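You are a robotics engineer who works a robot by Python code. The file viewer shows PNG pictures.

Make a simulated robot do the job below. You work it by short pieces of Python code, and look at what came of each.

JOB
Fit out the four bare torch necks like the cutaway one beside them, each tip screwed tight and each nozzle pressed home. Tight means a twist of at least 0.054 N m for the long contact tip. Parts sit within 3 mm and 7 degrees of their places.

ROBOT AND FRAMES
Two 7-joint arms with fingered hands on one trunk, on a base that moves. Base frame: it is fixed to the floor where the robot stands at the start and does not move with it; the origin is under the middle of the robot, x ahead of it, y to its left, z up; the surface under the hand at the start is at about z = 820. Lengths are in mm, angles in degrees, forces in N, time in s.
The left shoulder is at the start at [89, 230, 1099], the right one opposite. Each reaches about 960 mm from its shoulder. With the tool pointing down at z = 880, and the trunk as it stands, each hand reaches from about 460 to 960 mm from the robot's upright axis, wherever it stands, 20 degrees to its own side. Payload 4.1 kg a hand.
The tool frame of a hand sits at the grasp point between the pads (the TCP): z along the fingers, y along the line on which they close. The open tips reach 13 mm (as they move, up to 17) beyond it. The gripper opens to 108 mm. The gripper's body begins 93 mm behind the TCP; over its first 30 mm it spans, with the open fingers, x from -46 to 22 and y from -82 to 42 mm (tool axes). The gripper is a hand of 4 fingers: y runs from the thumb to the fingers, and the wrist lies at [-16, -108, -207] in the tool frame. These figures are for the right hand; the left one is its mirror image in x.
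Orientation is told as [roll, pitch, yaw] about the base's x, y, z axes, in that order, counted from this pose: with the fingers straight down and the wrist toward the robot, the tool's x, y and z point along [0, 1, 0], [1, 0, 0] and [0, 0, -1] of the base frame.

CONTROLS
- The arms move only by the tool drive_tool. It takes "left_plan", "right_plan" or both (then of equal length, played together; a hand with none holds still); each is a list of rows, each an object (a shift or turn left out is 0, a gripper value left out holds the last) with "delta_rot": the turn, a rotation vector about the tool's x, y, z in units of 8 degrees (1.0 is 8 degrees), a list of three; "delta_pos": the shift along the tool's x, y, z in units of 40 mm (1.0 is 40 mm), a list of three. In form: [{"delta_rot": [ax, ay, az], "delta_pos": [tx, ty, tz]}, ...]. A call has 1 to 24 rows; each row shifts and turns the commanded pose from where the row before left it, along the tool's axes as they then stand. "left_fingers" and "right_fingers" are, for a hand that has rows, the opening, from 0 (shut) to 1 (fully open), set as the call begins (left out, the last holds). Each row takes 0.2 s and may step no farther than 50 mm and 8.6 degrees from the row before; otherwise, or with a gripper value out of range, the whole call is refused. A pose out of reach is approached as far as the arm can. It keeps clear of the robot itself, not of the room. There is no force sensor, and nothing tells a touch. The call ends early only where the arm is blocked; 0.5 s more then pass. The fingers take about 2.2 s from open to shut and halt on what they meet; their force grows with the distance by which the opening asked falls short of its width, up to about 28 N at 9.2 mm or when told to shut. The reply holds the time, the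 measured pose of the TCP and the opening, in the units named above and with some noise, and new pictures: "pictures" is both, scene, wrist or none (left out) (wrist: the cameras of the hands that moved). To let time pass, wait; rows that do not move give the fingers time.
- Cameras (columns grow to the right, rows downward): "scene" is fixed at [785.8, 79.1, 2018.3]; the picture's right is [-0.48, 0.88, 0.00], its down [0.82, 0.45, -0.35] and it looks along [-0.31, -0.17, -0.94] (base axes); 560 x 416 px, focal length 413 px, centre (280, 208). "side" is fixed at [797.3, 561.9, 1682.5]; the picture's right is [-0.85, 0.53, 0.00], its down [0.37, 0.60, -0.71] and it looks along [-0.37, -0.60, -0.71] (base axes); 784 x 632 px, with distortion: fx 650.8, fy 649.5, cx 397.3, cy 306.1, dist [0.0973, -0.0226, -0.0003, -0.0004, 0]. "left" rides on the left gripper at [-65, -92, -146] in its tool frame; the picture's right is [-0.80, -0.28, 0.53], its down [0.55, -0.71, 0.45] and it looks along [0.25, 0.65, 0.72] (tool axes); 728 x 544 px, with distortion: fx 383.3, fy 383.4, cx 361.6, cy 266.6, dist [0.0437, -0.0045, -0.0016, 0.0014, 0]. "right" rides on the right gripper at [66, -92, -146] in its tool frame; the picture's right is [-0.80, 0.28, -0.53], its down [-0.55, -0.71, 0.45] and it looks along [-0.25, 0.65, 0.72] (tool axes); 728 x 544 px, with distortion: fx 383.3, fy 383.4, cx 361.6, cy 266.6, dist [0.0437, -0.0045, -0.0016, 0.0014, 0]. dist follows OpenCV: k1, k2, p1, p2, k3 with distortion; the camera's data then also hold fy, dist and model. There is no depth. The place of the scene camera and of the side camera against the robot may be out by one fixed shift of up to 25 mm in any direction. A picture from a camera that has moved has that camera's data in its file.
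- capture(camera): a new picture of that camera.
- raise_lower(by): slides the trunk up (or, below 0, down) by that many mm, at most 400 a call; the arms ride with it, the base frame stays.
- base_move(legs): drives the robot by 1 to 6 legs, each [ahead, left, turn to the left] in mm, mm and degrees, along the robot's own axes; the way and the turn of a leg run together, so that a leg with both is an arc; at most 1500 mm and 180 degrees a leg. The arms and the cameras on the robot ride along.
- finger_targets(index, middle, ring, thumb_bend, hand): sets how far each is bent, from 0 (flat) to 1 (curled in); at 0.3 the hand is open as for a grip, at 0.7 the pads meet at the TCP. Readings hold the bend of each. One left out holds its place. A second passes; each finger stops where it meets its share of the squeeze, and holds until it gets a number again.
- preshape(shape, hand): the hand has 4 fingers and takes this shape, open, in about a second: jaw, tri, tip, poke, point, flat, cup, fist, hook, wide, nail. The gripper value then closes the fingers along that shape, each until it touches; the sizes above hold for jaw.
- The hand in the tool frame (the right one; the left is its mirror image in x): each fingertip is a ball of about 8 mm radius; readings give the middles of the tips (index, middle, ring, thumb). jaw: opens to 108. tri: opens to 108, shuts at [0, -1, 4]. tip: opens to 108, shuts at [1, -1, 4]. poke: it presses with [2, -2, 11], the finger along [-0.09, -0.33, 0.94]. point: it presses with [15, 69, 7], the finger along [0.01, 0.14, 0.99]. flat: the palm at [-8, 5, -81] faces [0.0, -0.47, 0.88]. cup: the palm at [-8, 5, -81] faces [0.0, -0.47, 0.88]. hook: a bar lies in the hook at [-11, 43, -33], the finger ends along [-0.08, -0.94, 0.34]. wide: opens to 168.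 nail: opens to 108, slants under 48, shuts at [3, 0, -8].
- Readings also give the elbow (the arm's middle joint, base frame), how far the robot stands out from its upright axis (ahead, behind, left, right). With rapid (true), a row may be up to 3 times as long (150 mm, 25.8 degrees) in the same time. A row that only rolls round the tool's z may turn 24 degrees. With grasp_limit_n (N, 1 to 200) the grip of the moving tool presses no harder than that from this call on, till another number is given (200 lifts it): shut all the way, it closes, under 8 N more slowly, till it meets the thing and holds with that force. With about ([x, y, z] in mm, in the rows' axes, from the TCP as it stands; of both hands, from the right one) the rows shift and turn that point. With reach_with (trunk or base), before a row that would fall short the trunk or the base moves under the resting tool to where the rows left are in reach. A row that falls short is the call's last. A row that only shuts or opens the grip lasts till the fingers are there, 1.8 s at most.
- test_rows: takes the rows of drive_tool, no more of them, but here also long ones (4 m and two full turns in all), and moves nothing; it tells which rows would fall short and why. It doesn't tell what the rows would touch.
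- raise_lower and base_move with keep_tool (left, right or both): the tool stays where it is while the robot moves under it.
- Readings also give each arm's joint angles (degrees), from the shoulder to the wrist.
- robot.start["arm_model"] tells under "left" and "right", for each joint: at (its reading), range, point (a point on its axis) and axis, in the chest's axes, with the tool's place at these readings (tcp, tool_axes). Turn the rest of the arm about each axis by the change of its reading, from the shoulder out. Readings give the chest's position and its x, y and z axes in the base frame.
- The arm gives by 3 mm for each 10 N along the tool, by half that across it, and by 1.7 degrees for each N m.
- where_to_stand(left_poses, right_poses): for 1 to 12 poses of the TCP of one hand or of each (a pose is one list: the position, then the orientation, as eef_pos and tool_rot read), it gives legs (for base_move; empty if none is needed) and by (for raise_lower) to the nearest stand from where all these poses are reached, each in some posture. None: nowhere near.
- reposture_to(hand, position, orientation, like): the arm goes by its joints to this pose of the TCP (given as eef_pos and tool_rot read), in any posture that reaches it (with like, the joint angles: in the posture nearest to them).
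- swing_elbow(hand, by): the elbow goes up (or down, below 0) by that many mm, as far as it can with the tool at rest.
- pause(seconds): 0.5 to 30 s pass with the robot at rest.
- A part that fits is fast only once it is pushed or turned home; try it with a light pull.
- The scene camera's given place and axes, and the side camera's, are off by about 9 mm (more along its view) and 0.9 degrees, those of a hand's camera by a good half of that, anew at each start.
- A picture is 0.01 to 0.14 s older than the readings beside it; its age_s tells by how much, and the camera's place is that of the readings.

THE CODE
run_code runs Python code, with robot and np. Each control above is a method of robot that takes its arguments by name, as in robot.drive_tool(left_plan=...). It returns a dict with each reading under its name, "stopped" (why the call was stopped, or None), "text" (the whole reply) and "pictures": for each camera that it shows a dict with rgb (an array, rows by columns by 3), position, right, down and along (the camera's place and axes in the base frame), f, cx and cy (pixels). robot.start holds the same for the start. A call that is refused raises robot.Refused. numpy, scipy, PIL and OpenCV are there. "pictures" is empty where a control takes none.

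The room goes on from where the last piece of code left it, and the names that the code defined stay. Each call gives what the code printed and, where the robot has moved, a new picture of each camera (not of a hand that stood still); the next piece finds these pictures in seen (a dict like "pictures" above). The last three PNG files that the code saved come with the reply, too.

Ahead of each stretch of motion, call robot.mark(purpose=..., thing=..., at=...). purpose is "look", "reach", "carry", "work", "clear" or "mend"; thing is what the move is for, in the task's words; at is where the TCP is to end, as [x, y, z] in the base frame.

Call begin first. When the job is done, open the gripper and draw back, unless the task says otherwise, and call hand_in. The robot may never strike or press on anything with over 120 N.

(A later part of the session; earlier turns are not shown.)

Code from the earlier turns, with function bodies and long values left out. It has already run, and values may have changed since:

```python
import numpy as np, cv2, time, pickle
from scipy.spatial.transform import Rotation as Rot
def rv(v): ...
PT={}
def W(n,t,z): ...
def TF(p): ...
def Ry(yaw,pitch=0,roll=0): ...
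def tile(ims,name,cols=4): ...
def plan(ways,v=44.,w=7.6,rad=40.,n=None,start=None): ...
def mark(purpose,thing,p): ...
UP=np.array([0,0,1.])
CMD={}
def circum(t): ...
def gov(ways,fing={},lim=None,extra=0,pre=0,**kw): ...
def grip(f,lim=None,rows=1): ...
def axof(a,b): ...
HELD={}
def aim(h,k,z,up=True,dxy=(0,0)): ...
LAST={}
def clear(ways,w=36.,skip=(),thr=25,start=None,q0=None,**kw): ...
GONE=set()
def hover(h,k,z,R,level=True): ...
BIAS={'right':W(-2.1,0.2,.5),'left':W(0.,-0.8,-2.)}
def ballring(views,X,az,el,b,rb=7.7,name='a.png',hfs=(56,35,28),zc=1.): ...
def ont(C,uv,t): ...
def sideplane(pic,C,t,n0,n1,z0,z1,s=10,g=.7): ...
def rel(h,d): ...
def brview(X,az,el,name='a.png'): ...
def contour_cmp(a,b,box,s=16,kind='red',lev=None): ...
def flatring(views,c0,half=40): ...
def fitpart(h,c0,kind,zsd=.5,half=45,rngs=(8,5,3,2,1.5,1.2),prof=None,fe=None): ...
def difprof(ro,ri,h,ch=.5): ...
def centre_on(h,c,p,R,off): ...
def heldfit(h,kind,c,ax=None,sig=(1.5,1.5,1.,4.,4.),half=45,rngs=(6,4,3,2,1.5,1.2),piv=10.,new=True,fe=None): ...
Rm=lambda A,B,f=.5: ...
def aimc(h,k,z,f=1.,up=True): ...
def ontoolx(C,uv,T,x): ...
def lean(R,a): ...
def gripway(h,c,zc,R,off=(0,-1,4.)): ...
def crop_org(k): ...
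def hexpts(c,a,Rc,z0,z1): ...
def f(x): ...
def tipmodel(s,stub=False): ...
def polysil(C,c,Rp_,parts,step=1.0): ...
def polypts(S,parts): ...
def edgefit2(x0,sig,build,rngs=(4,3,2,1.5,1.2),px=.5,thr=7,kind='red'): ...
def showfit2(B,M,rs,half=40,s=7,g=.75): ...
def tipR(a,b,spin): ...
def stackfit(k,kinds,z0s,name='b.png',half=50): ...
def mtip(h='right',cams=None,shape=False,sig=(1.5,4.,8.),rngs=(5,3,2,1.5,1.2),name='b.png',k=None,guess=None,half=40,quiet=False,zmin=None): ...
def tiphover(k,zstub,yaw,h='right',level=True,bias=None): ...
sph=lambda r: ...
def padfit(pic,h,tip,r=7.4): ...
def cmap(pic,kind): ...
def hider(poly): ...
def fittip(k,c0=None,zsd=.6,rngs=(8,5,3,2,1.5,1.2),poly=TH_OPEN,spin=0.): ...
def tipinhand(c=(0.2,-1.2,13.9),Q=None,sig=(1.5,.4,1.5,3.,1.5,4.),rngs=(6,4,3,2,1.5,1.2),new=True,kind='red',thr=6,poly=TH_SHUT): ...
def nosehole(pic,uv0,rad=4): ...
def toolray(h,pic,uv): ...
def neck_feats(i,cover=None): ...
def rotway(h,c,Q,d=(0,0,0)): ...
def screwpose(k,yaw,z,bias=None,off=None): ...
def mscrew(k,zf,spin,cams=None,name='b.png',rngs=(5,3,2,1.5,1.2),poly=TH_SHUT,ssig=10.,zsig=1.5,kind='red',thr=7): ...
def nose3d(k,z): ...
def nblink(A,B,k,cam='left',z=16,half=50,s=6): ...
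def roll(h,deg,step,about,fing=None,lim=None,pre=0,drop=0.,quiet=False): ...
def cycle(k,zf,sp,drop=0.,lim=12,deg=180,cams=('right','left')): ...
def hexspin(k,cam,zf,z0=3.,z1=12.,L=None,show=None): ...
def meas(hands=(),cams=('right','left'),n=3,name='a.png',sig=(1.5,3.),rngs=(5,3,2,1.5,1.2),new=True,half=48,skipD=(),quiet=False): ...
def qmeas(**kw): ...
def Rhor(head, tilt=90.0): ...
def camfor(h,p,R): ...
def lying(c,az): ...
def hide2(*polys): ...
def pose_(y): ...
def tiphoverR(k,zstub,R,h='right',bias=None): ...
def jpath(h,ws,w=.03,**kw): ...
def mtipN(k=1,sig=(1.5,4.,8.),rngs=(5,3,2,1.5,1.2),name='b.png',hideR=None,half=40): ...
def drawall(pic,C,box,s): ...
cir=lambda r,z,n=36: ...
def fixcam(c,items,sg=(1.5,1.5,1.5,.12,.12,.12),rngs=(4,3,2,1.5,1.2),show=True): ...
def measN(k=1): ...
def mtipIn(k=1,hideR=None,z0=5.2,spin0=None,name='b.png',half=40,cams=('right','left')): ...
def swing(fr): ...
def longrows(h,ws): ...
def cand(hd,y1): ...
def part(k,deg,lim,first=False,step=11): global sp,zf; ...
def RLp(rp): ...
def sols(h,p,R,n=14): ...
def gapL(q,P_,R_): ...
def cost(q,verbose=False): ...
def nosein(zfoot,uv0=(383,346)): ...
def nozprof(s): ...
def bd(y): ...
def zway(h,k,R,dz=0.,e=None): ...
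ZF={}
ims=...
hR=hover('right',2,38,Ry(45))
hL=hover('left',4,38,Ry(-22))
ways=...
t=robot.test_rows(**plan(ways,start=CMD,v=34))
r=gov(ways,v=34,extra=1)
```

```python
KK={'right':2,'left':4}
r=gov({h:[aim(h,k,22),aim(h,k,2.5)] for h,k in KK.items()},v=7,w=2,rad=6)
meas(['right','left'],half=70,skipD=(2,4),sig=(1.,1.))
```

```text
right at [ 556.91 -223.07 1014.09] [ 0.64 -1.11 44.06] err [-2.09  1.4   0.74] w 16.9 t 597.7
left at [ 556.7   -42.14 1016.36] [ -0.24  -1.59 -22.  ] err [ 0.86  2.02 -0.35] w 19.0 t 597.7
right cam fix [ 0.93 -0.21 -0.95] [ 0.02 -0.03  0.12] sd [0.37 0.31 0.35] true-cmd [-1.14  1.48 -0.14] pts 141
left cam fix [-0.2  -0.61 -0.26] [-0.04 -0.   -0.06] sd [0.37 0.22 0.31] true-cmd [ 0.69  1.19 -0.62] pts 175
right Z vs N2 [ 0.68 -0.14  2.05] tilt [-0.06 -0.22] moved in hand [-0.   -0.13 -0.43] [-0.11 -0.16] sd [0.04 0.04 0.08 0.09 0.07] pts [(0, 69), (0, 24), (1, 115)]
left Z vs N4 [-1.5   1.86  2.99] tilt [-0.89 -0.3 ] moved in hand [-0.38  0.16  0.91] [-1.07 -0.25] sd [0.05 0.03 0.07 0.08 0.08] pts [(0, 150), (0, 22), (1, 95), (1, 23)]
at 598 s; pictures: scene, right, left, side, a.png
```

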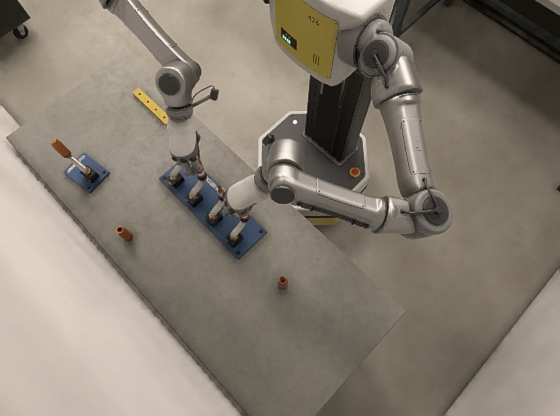

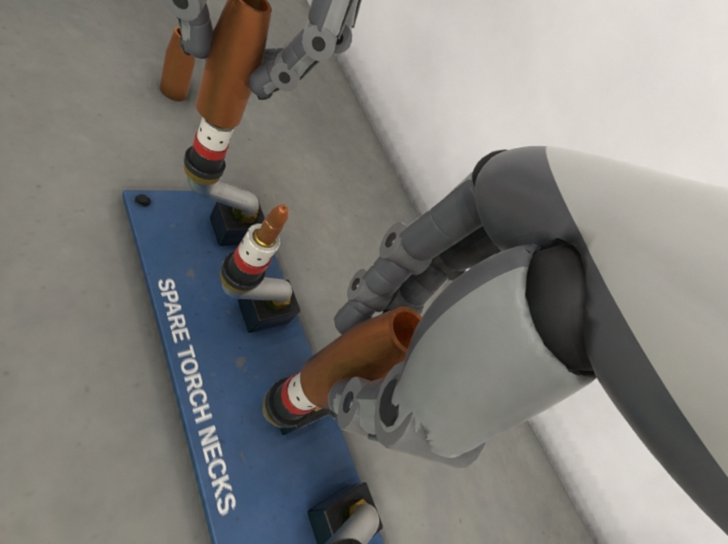

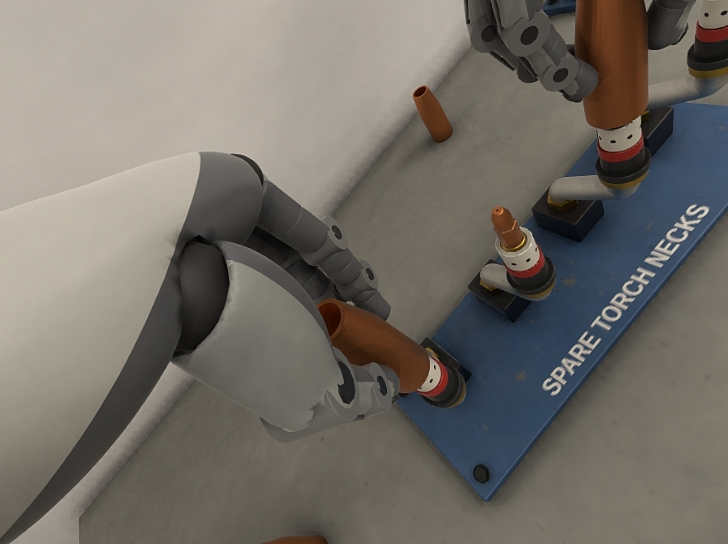

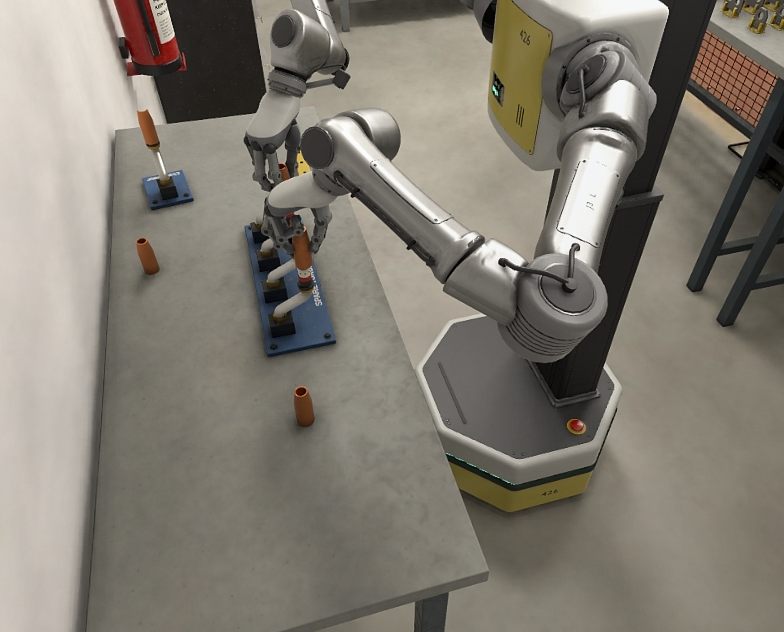

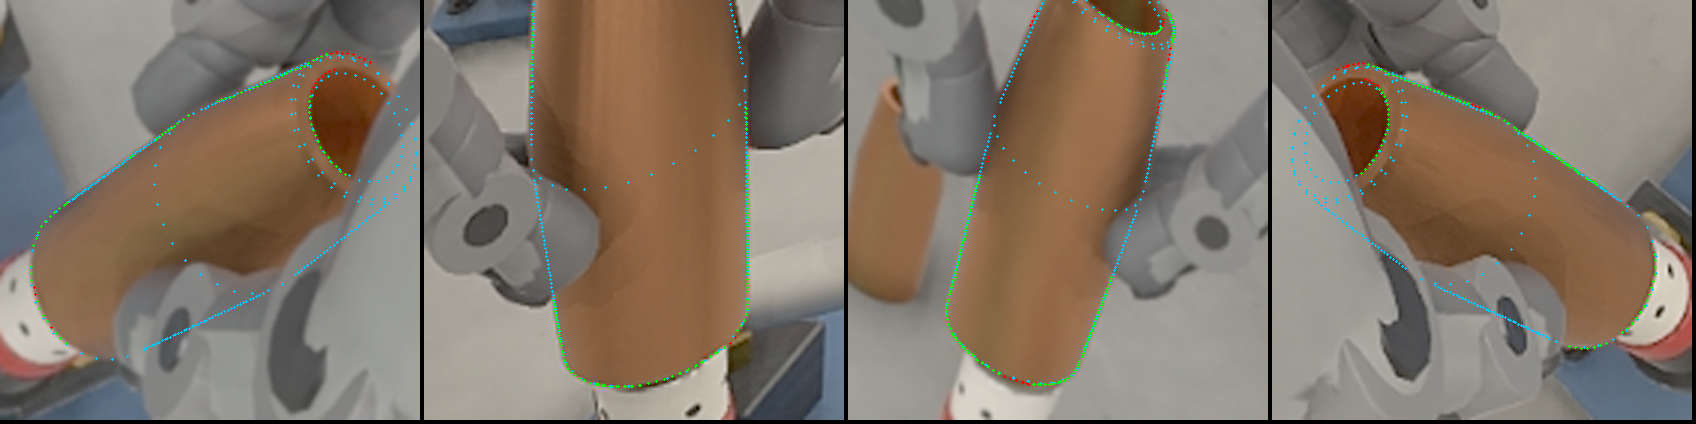

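```python
def aimf(h,k,z,f=1.,ft=1.):
    c,ax=HELD[h]['now']; p,R=CMD[h]; d=TF(PT['N%d'%k]+UP*z-c); d[:2]*=f
    Q=rv(ft*np.degrees(Rot.align_vectors([UP],[ax])[0].as_rotvec())); return rotway(h,c,Q,d)
r=gov({'right':[aimf('right',2,-0.3,.8,0)],'left':[aimf('left',4,0.,.8,.5)]},v=1.5,w=1)
meas(['right','left'],half=70,skipD=(2,4),sig=(1.,1.))
```

```text
right at [ 556.13 -222.6  1012.25] [ 0.53 -1.2  44.13] err [-2.33  1.76  1.25] w 16.9 t 599.0
left at [ 557.47  -45.92 1013.39] [  0.07  -1.65 -22.03] err [ 0.32  0.06 -0.32] w 19.9 t 599.0
right cam fix [ 0.51 -1.08 -0.54] [0.03 0.02 0.05] sd [0.36 0.33 0.35] true-cmd [-1.9   0.84  0.68] pts 143
left cam fix [ 0.26  0.04 -0.57] [-0.02 -0.03 -0.08] sd [0.38 0.23 0.33] true-cmd [ 0.68 -0.11 -0.84] pts 162
right Z vs N2 [-0.34 -0.71  0.44] tilt [-0.23 -0.33] moved in hand [-0.17  0.13  0.08] [-0.16 -0.02] sd [0.05 0.04 0.08 0.1  0.08] pts [(0, 93), (0, 27), (1, 113)]
left Z vs N4 [-0.4  -0.95  0.05] tilt [-0.36 -0.25] moved in hand [-0.05 -0.35 -0.29] [0.24 0.24] sd [0.05 0.03 0.06 0.08 0.08] pts [(0, 161), (0, 32), (1, 82), (1, 24)]
at 599 s; pictures: scene, left, side, a.png
```

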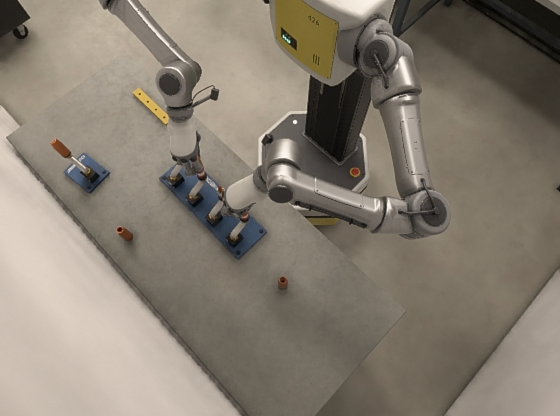

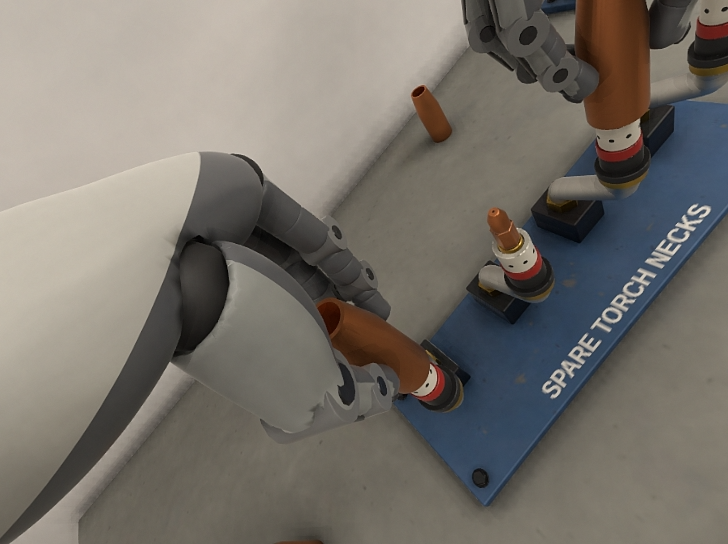

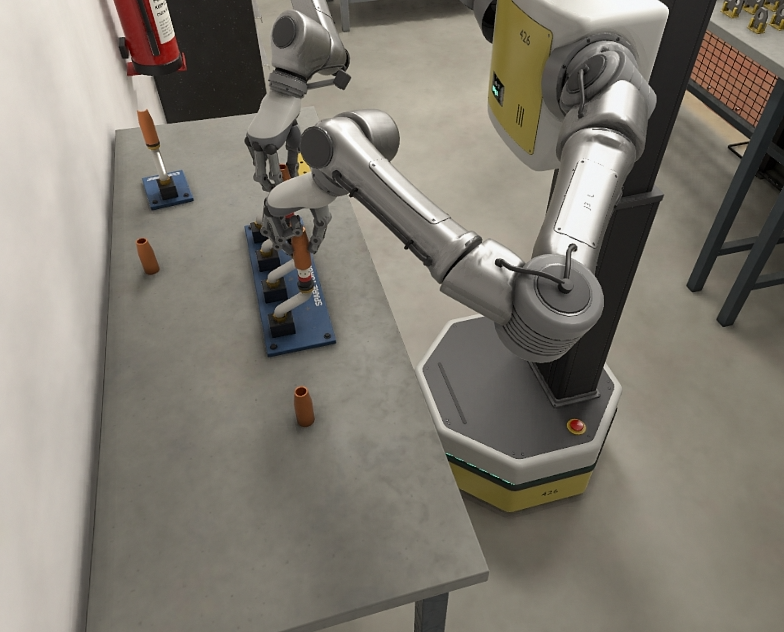

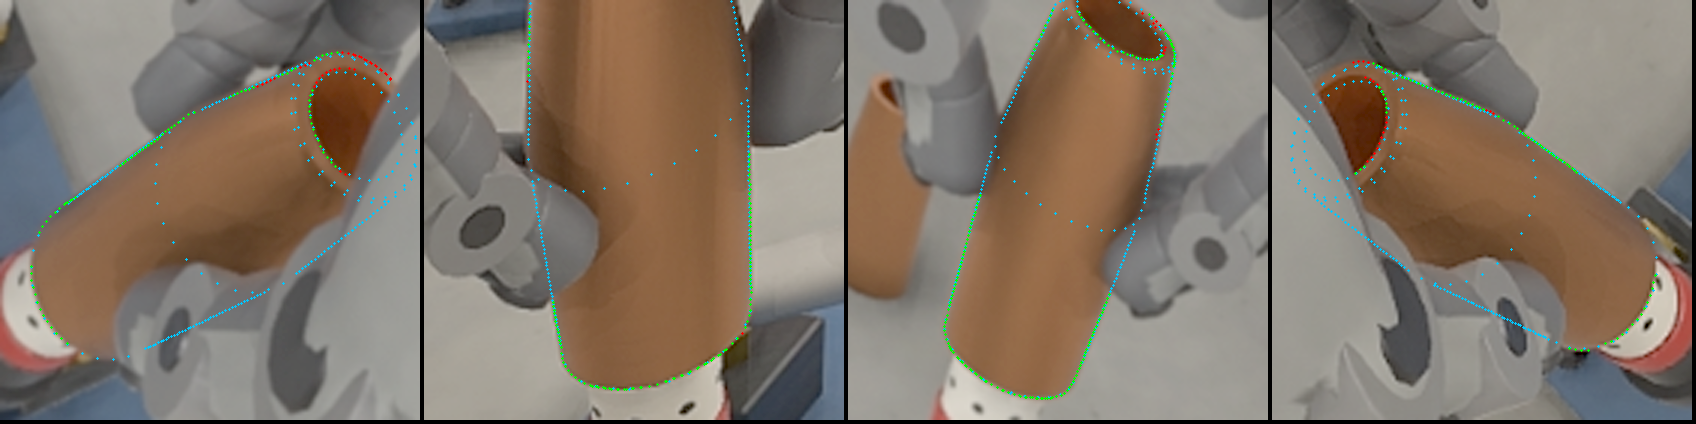

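```python
r=gov({'right':[rel('right',(0.2,0.3,-3)),rel('right',(0.2,0.3,-17.5))],'left':[rel('left',(0.2,0.3,-3)),rel('left',(0.2,0.3,-17.2))]},v=4,w=1,rad=2)
meas(['right','left'],half=70,skipD=(2,4),sig=(1.,1.))
```

```text
right at [ 557.85 -222.75  994.84] [ 0.62 -1.09 44.14] err [-0.81  1.31  1.34] w 17.1 t 600.7
left at [559.58 -46.46 994.67] [  0.07  -1.64 -22.01] err [ 2.23 -0.78 -1.84] w 20.0 t 600.7
right cam fix [ 0.19 -0.24 -0.64] [0.03 0.03 0.07] sd [0.35 0.28 0.34] true-cmd [-0.72  1.27  0.66] pts 128
left cam fix [-0.3  -0.35  0.07] [-0.07 -0.09 -0.1 ] sd [0.34 0.19 0.28] true-cmd [ 2.19 -1.51 -1.62] pts 160
right Z vs N2 [  1.07  -0.17 -17.14] tilt [-0.19 -0.56] moved in hand [-0.23 -0.03  0.06] [ 0.06 -0.38] sd [0.05 0.04 0.15 0.08 0.1 ] pts [(0, 50), (0, 20), (1, 72)]
left Z vs N4 [  1.33  -1.89 -17.45] tilt [-0.17 -0.34] moved in hand [ 0.18 -0.08 -0.48] [ 0.25 -0.03] sd [0.05 0.03 0.07 0.1  0.09] pts [(0, 121), (0, 36), (1, 89), (1, 25)]
at 601 s; pictures: scene, right, left, side, a.png
```

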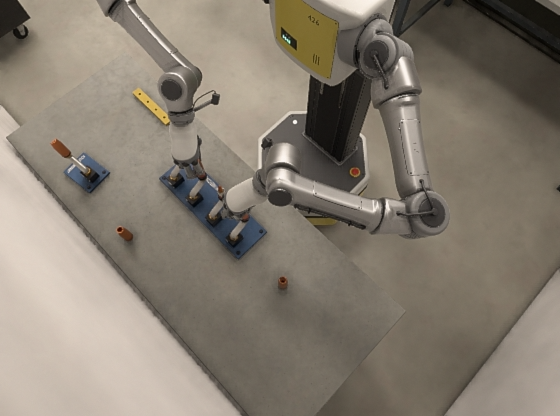

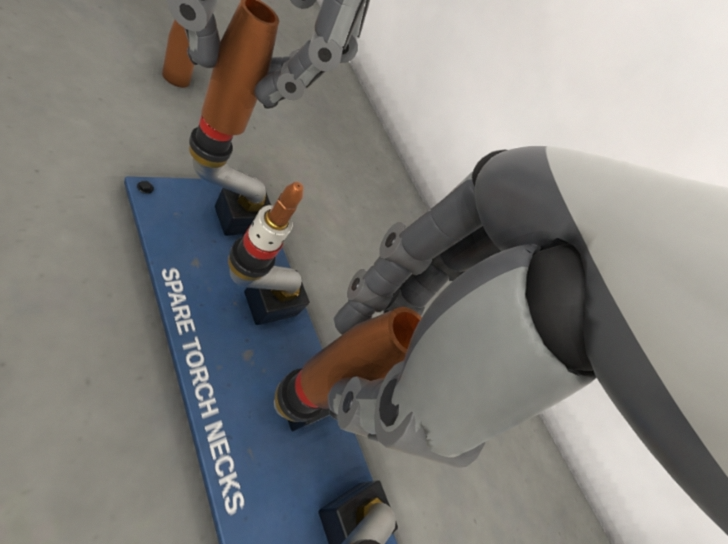

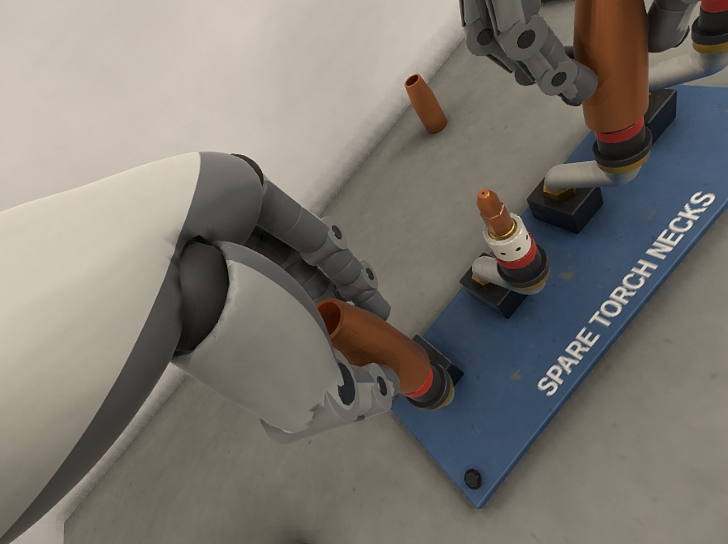

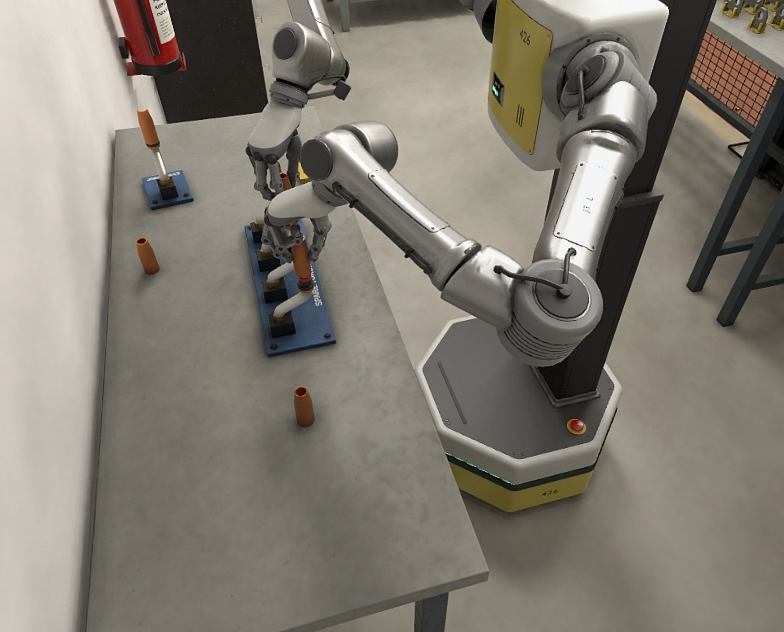

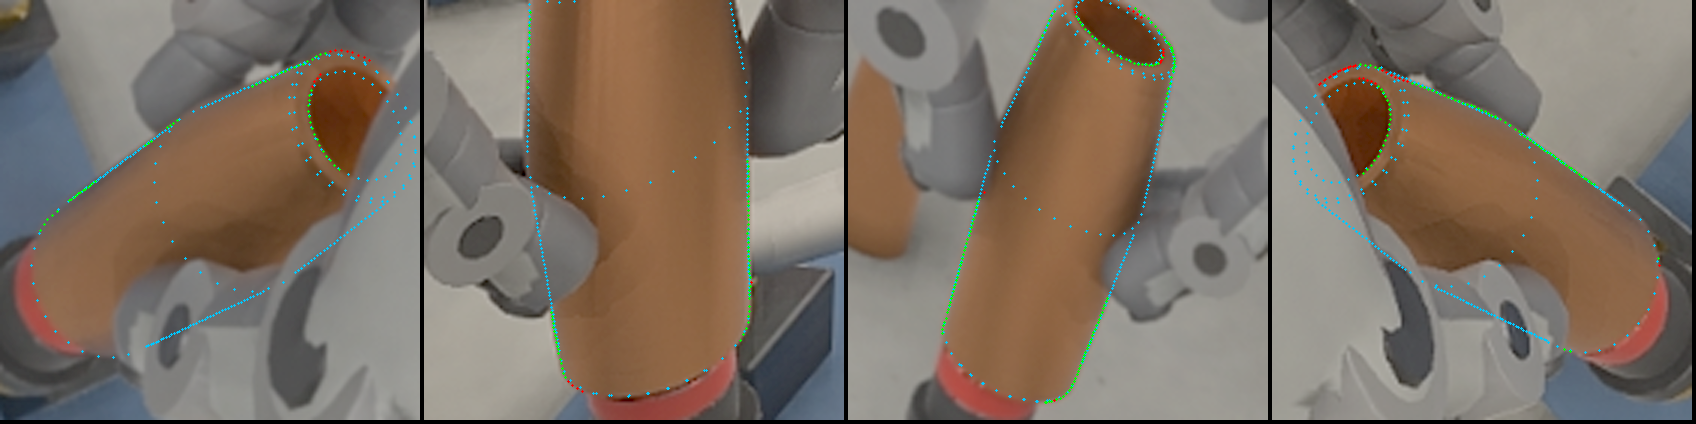

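```python
r=gov({'right':[rel('right',(-0.8,0.1,-1.5))],'left':[rel('left',(-0.9,1.3,-1.2))]},v=1.2,w=1)
meas(['right','left'],half=70,skipD=(2,4),sig=(1.,1.))
```

```text
right at [ 555.37 -223.25  992.45] [ 0.61 -1.08 44.11] err [-2.49  0.71  0.46] w 17.1 t 601.6
left at [556.64 -45.14 994.23] [  0.08  -1.63 -22.04] err [ 0.18 -0.76 -1.08] w 19.3 t 601.6
right cam fix [ 0.99  0.37 -0.23] [0.08 0.   0.1 ] sd [0.34 0.27 0.35] true-cmd [-1.54  1.49  0.25] pts 132
left cam fix [ 0.84  0.1  -0.6 ] [-0.1  -0.11 -0.07] sd [0.35 0.19 0.3 ] true-cmd [ 1.32 -1.05 -1.5 ] pts 167
right Z vs N2 [ -0.57   0.24 -19.11] tilt [-0.05 -0.54] moved in hand [0.08 0.01 0.06] [0.1  0.04] sd [0.04 0.04 0.13 0.08 0.08] pts [(0, 56), (0, 20), (1, 74)]
left Z vs N4 [ -0.36  -0.14 -18.64] tilt [-0.24 -0.32] moved in hand [0.03 0.07 0.11] [-0.05  0.03] sd [0.05 0.04 0.07 0.12 0.09] pts [(0, 117), (0, 29), (1, 83), (1, 25)]
at 602 s; pictures: scene, side, a.png
```

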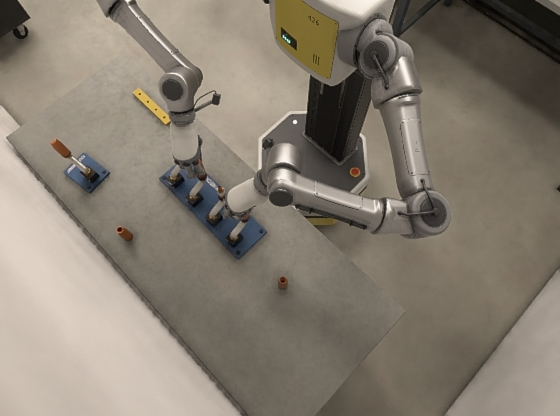

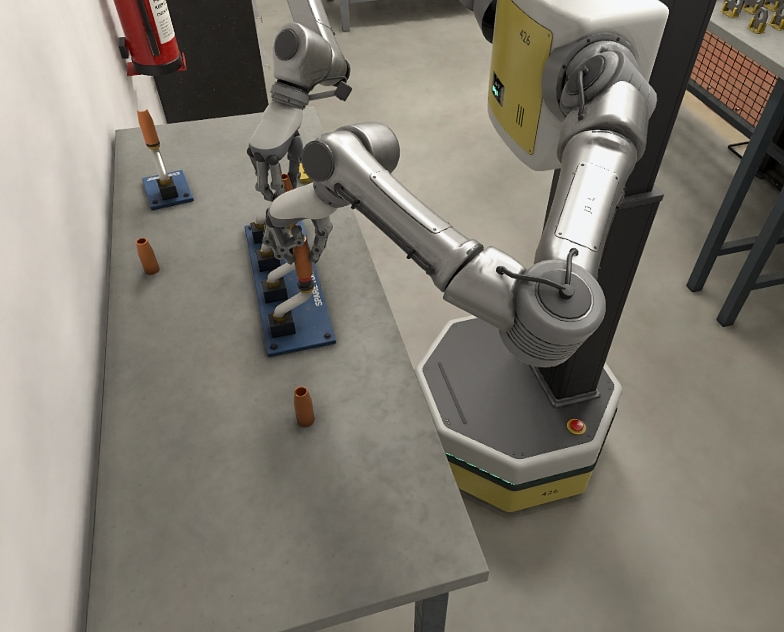

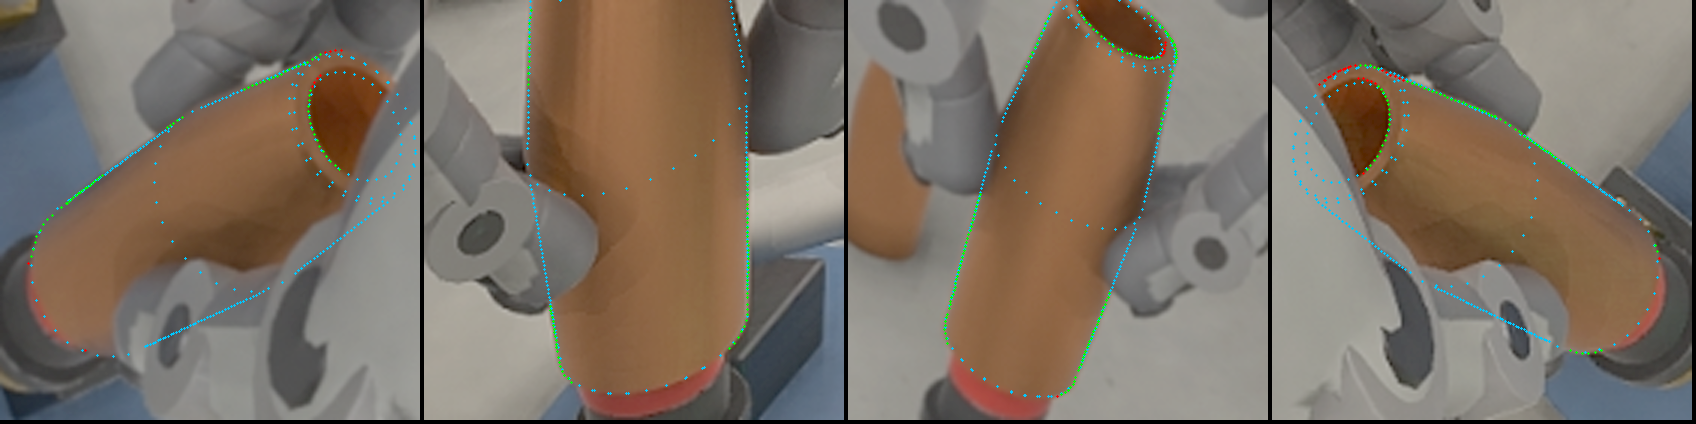

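```python
r=gov({'right':[rel('right',(0.,0.,-12))],'left':[rel('left',(-0.4,0.4,-12.4))]},v=2.5,w=1)
meas(['right','left'],half=70,skipD=(2,4),sig=(1.,1.))
```

```text
right at [ 558.06 -222.42  983.3 ] [ 0.58 -1.2  44.06] err [0.2  1.54 3.3 ] w 16.0 t 603.5
left at [556.29 -43.43 983.06] [  0.22  -1.38 -22.06] err [0.23 0.55 0.15] w 17.5 t 603.5
right cam fix [-0.27 -0.38 -0.85] [0.03 0.06 0.11] sd [0.32 0.25 0.33] true-cmd [-0.28  1.46  2.34] pts 142
left cam fix [ 0.75 -0.68 -0.65] [-0.05 -0.05 -0.07] sd [0.33 0.29 0.3 ] true-cmd [ 1.13 -0.4  -0.43] pts 130
right Z vs N2 [ -0.07  -0.86 -29.15] tilt [-2.88  1.48] moved in hand [-0.23 -1.33  0.1 ] [-2.86  2.07] sd [0.07 0.04 0.11 0.11 0.08] pts [(0, 74), (0, 22), (1, 103)]
left Z vs N4 [ -0.02   0.34 -29.32] tilt [-0.45  0.27] moved in hand [-0.3   1.32 -0.61] [-0.49  0.35] sd [0.05 0.03 0.07 0.08 0.07] pts [(0, 146), (0, 28), (1, 101), (1, 23)]
at 603 s; pictures: scene, right, left, side, a.png
```

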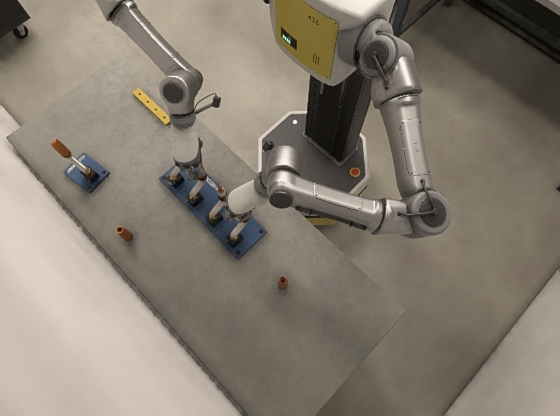

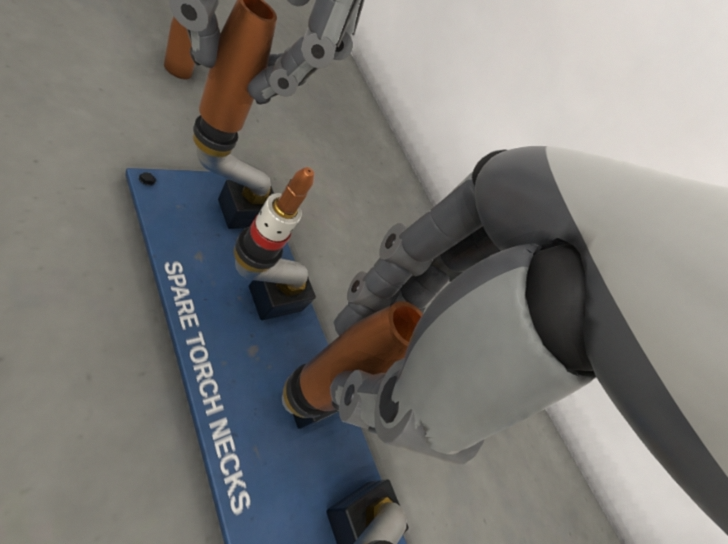

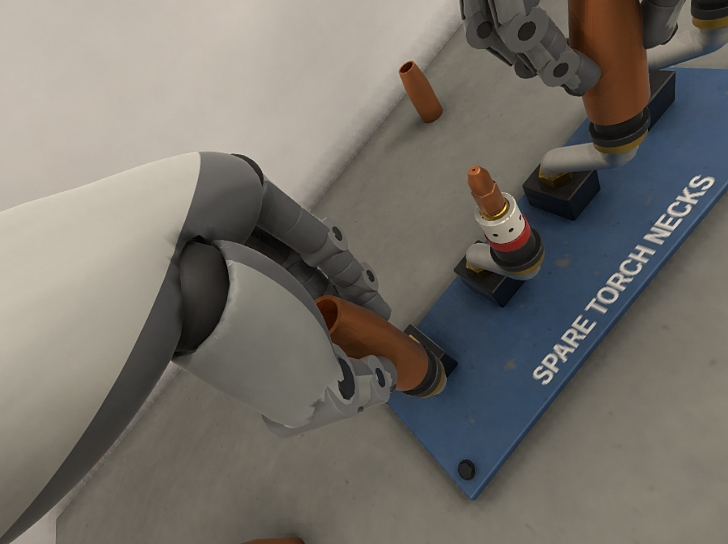

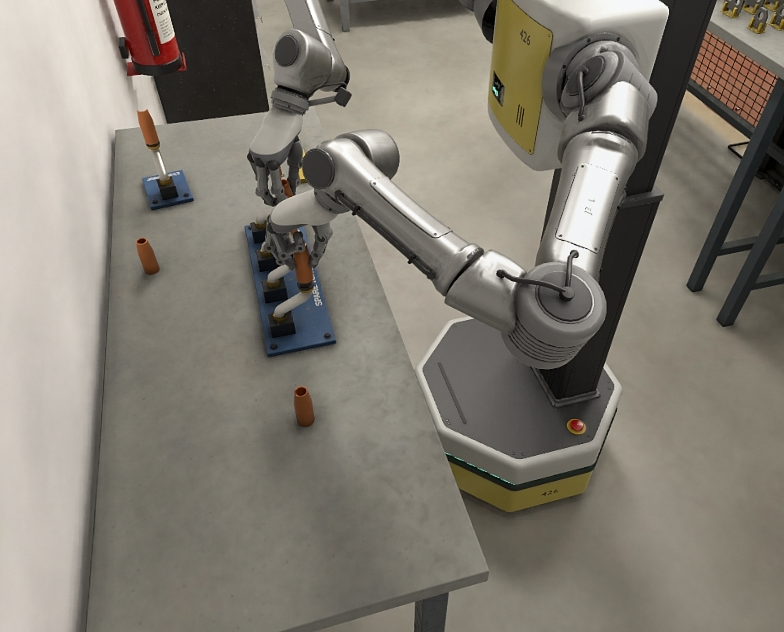

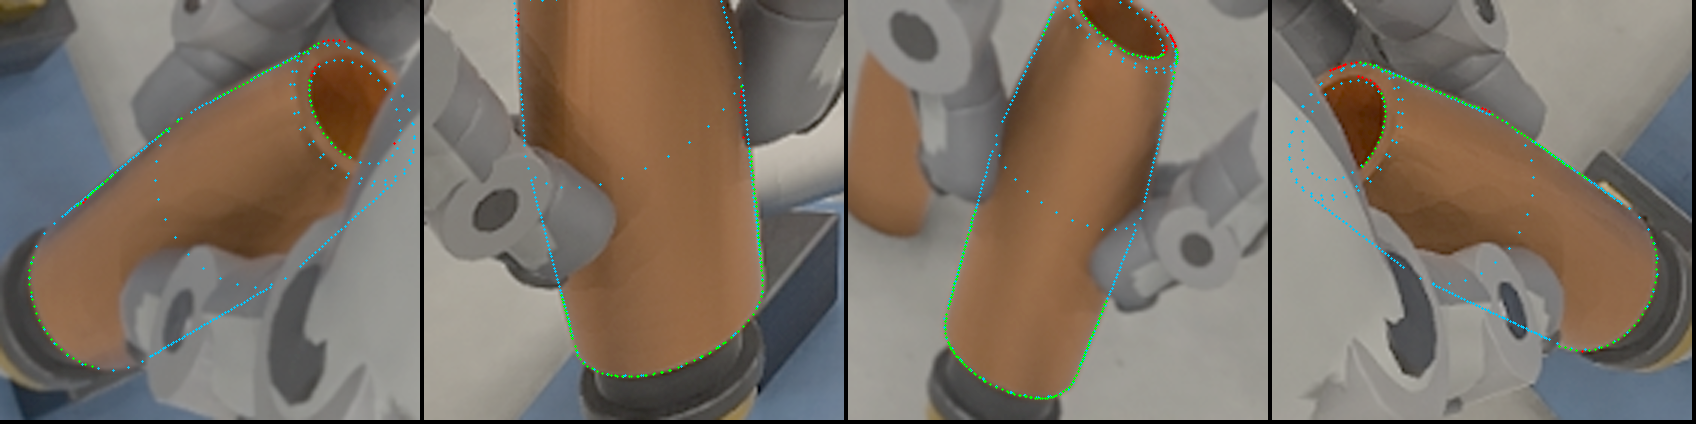

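```python
mark('work','nozzle',CMD['right'][0]-UP*12)
r=gov({'right':[rel('right',(-0.8,-1.5,0.))],'left':[rel('left',(0,-0.3,0))]},fing={'right':0,'left':0},lim=24,v=1.5,extra=2)
print(r['right_fingertips'],r['left_fingertips'])
meas(['right','left'],half=70,skipD=(2,4),sig=(1.,2.))
```

```text
right at [ 557.25 -224.84  982.96] [ 0.48 -1.44 44.06] err [0.19 0.62 2.97] w 11.0 t 604.8
left at [557.89 -44.01 982.32] [  0.34  -1.36 -22.01] err [ 1.84  0.27 -0.59] w 14.5 t 604.8
[[11.2, 8.8, 4.5], [-10.6, 16.7, 4.5], [-27.0, -4.5, -71.4], [0.3, -13.7, 2.4]] [[-9.8, 12.7, 3.9], [9.7, 14.2, 4.0], [27.1, -3.9, -71.3], [-0.2, -14.9, 2.2]]
right cam fix [ 0.07  0.23 -1.28] [-0.05  0.07  0.1 ] sd [0.33 0.25 0.35] true-cmd [0.06 0.91 1.54] pts 141
left cam fix [ 0.05 -0.69 -0.4 ] [-0.11 -0.01 -0.06] sd [0.33 0.29 0.31] true-cmd [ 1.95 -0.82 -1.  ] pts 127
right Z vs N2 [ -0.66  -0.26 -30.77] tilt [-0.33  5.33] moved in hand [2.11 1.61 0.87] [2.55 4.09] sd [0.06 0.05 0.08 0.1  0.1 ] pts [(0, 74), (0, 19), (1, 104)]
left Z vs N4 [ -0.16   0.21 -29.89] tilt [0.76 1.29] moved in hand [ 0.15 -1.09 -0.03] [1.15 1.01] sd [0.05 0.04 0.06 0.09 0.07] pts [(0, 142), (0, 28), (1, 88), (1, 23)]
at 605 s; pictures: scene, right, side, a.png
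```

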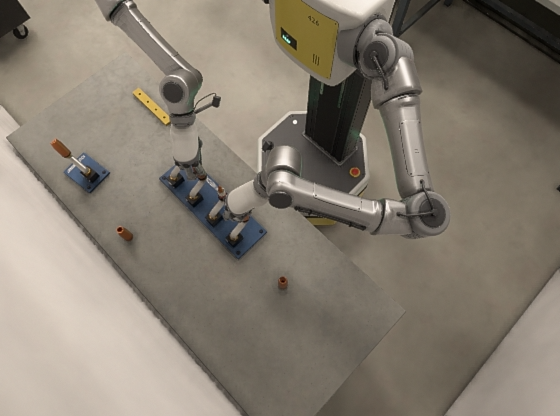

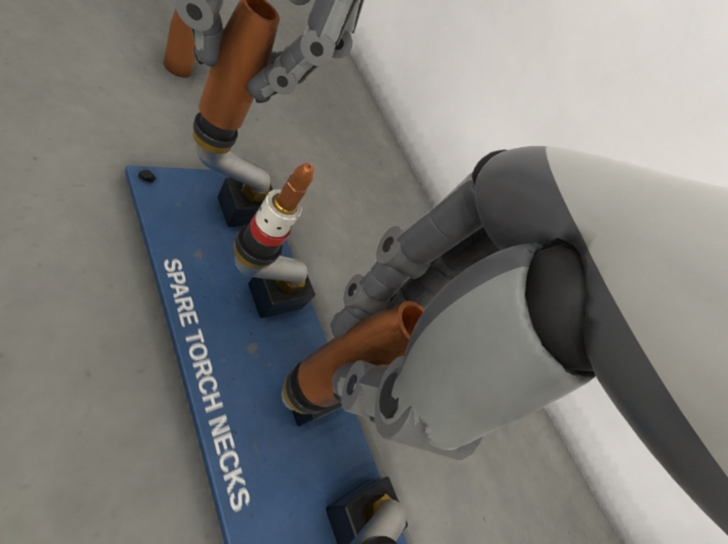

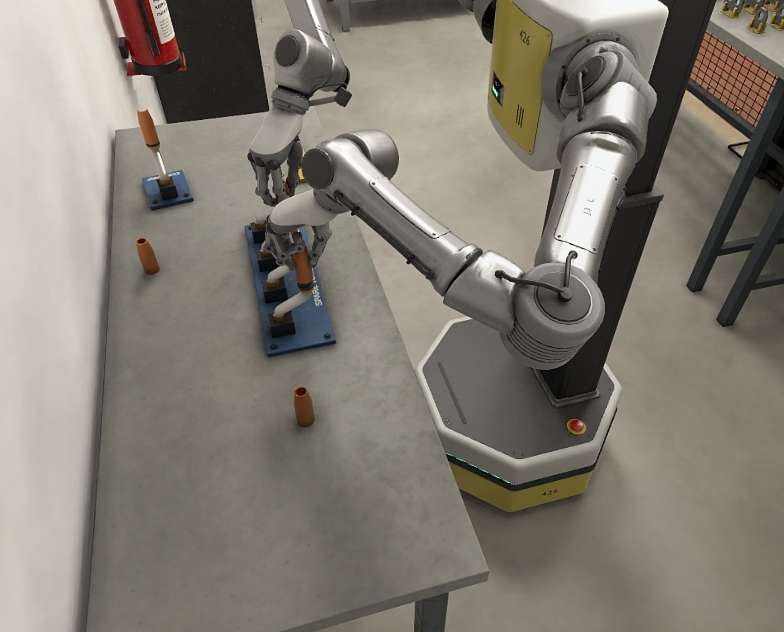

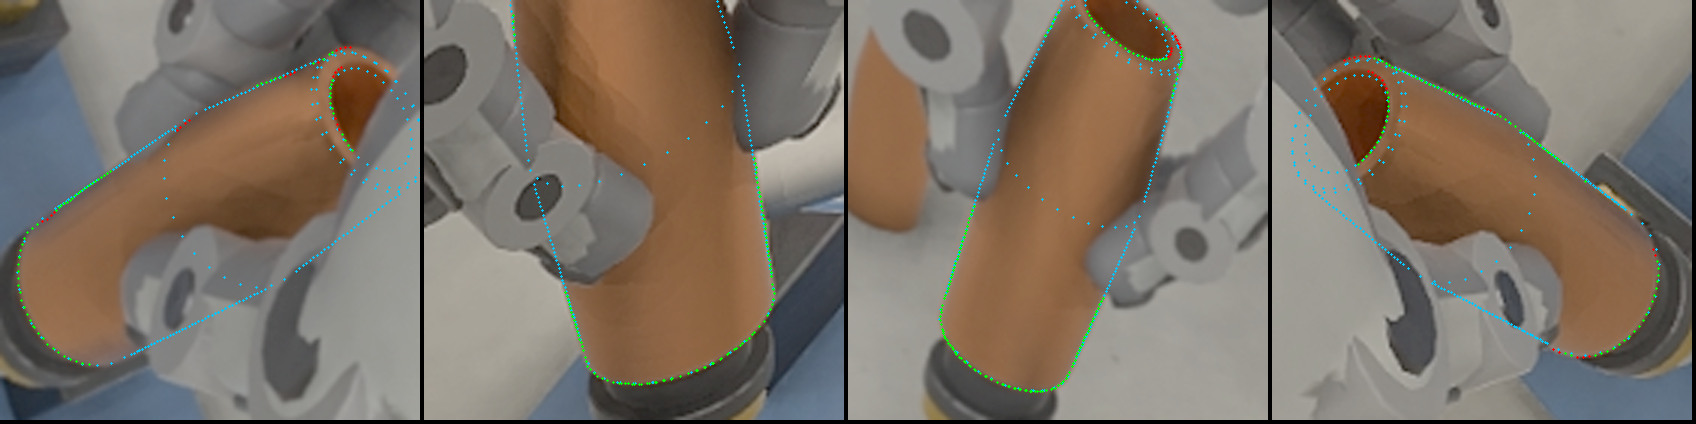

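```python
r=gov({'right':[rel('right',(0,0.6,0.))],'left':[rel('left',(-0.5,0.3,-4))]},fing={'right':0.3},v=1.2,extra=1)
print(r['right_fingertips'],r['left_fingertips'])
HELD['right']['ax']=LAST['TT']['right'][1].T@axof(0,3.)
meas(['right','left'],half=70,skipD=(2,4),sig=(1.5,3.),rngs=(7,5,3,2,1.5,1.2))
```

```text
right at [ 555.24 -223.48  981.32] [ 0.64 -1.12 44.04] err [-1.82  1.38  1.32] w 33.1 t 607.5
left at [558.18 -42.2  979.07] [  0.24  -1.79 -22.28] err [2.62 1.78 0.15] w 14.9 t 607.5
[[8.8, 24.4, 3.7], [-8.8, 23.5, 3.9], [-27.1, -6.9, -60.6], [-1.6, -24.0, 2.7]] [[-8.3, 13.0, 3.2], [11.7, 13.1, 4.1], [27.1, -3.9, -71.3], [0.0, -15.6, 2.0]]
right cam fix [ 0.66 -0.38 -0.24] [-0.04  0.    0.12] sd [0.33 0.26 0.35] true-cmd [-1.21  1.15  1.07] pts 142
left cam fix [-0.25 -1.19  0.1 ] [-0.12 -0.02 -0.02] sd [0.32 0.29 0.29] true-cmd [2.43 0.27 0.25] pts 120
right Z vs N2 [ -0.43  -0.32 -30.86] tilt [-0.6  4.9] moved in hand [-1.78  0.65 -0.37] [-0.5   1.62] sd [0.04 0.03 0.07 0.08 0.09] pts [(0, 117), (0, 19), (1, 125)]
left Z vs N4 [ -0.12   0.35 -32.25] tilt [-2.22  1.21] moved in hand [-1.07  0.24 -0.4 ] [-2.74  0.3 ] sd [0.05 0.03 0.06 0.08 0.07] pts [(0, 145), (0, 28), (1, 103), (1, 20)]
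at 608 s; pictures: scene, right, side, a.png
```

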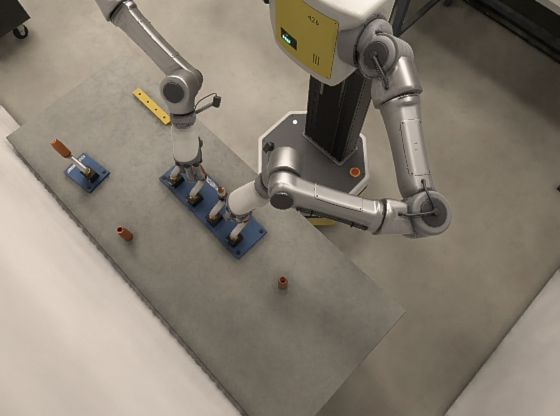

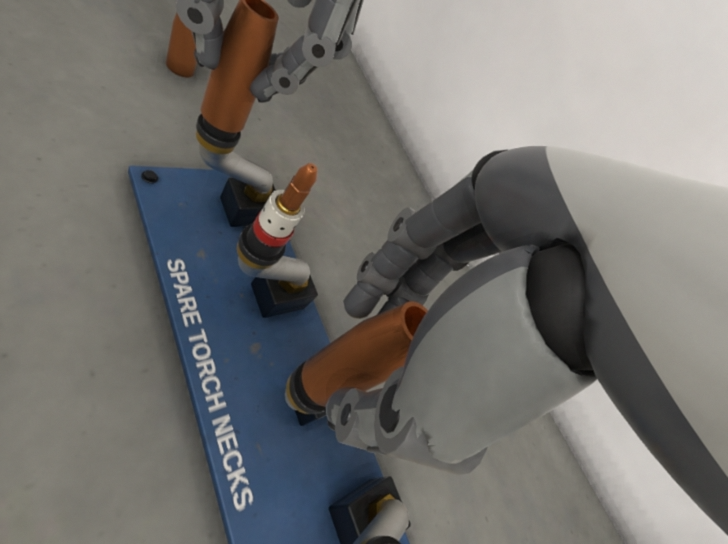

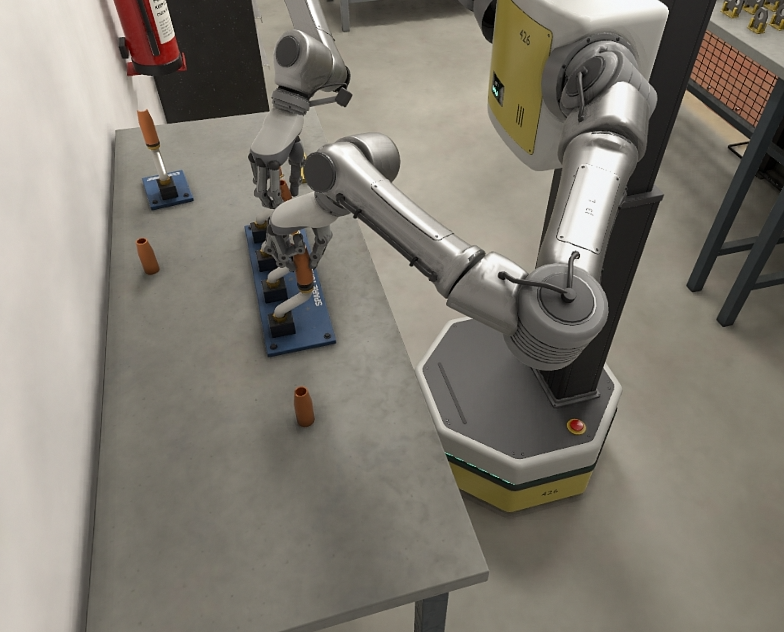

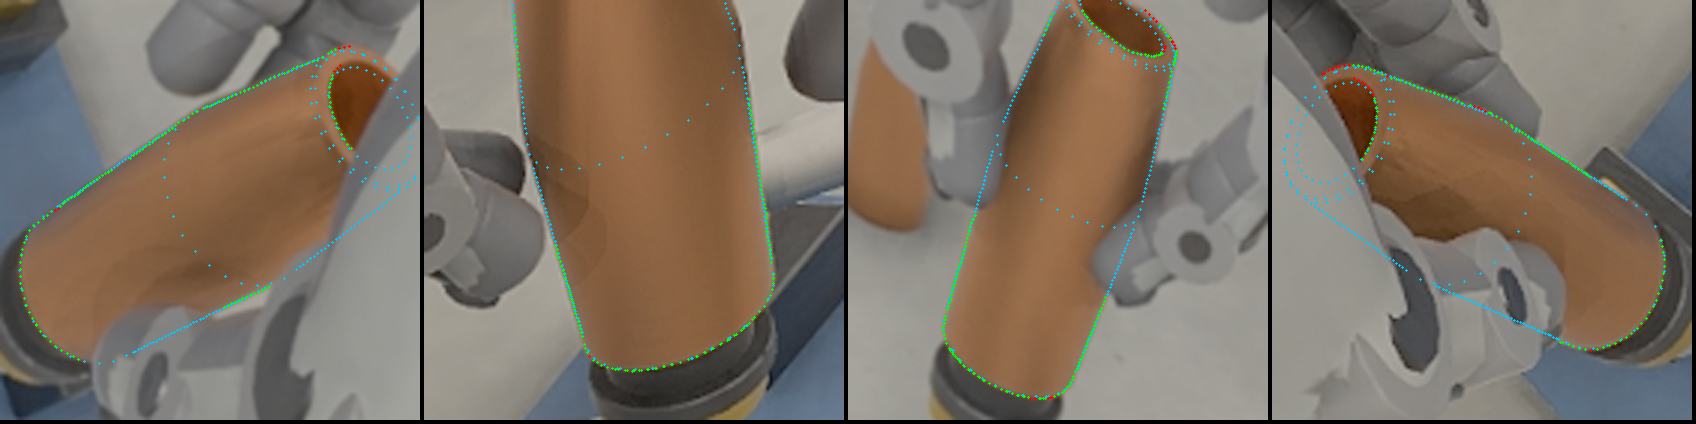

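```python
r=gov({'right':[rel('right',(0.,0.,0.))]},fing={'right':0},lim=14,extra=3)
print(r['right_fingertips'])
r=gov({'left':[rel('left',(-0.8,-1.2,-4))]},v=1.2,extra=1)
print(r['left_fingertips'])
HELD['right']['ax']=LAST['TT']['right'][1].T@axof(0,2.5)
meas(['right','left'],half=70,skipD=(2,4),sig=(1.5,3.),rngs=(7,5,3,2,1.5,1.2))
```

```text
right at [ 555.   -223.7   981.09] [ 0.64 -1.1  44.04] err [-2.07  1.16  1.1 ] w 20.3 t 609.2
[[10.8, 14.6, 3.5], [-9.4, 20.1, 4.3], [-26.9, -5.7, -66.5], [-0.8, -18.2, 3.3]]
left at [557.59 -43.6  977.62] [  0.48  -1.87 -22.04] err [2.83 1.58 2.71] w 15.0 t 610.9
[[-8.7, 12.4, 3.9], [10.1, 13.8, 2.8], [27.1, -3.9, -71.3], [0.0, -15.6, 2.0]]
right cam fix [ 0.58 -0.42 -0.3 ] [-0.03 -0.01  0.12] sd [0.33 0.25 0.34] true-cmd [-1.64  1.27  0.82] pts 142
left cam fix [ 0.38 -1.09 -0.15] [-0.13 -0.04 -0.02] sd [0.32 0.28 0.29] true-cmd [3.33 0.11 2.6 ] pts 127
right Z vs N2 [ -0.37  -0.06 -30.9 ] tilt [1.06 4.42] moved in hand [-0.23  0.45 -0.2 ] [1.07 1.93] sd [0.05 0.04 0.08 0.08 0.09] pts [(0, 80), (0, 17), (1, 106)]
left Z vs N4 [ -0.05   0.16 -33.61] tilt [0.42 0.18] moved in hand [ 0.92 -0.55 -0.31] [ 2.49 -0.84] sd [0.05 0.04 0.06 0.09 0.08] pts [(0, 151), (0, 31), (1, 94), (1, 21)]
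at 611 s; pictures: scene, right, side, a.png
```

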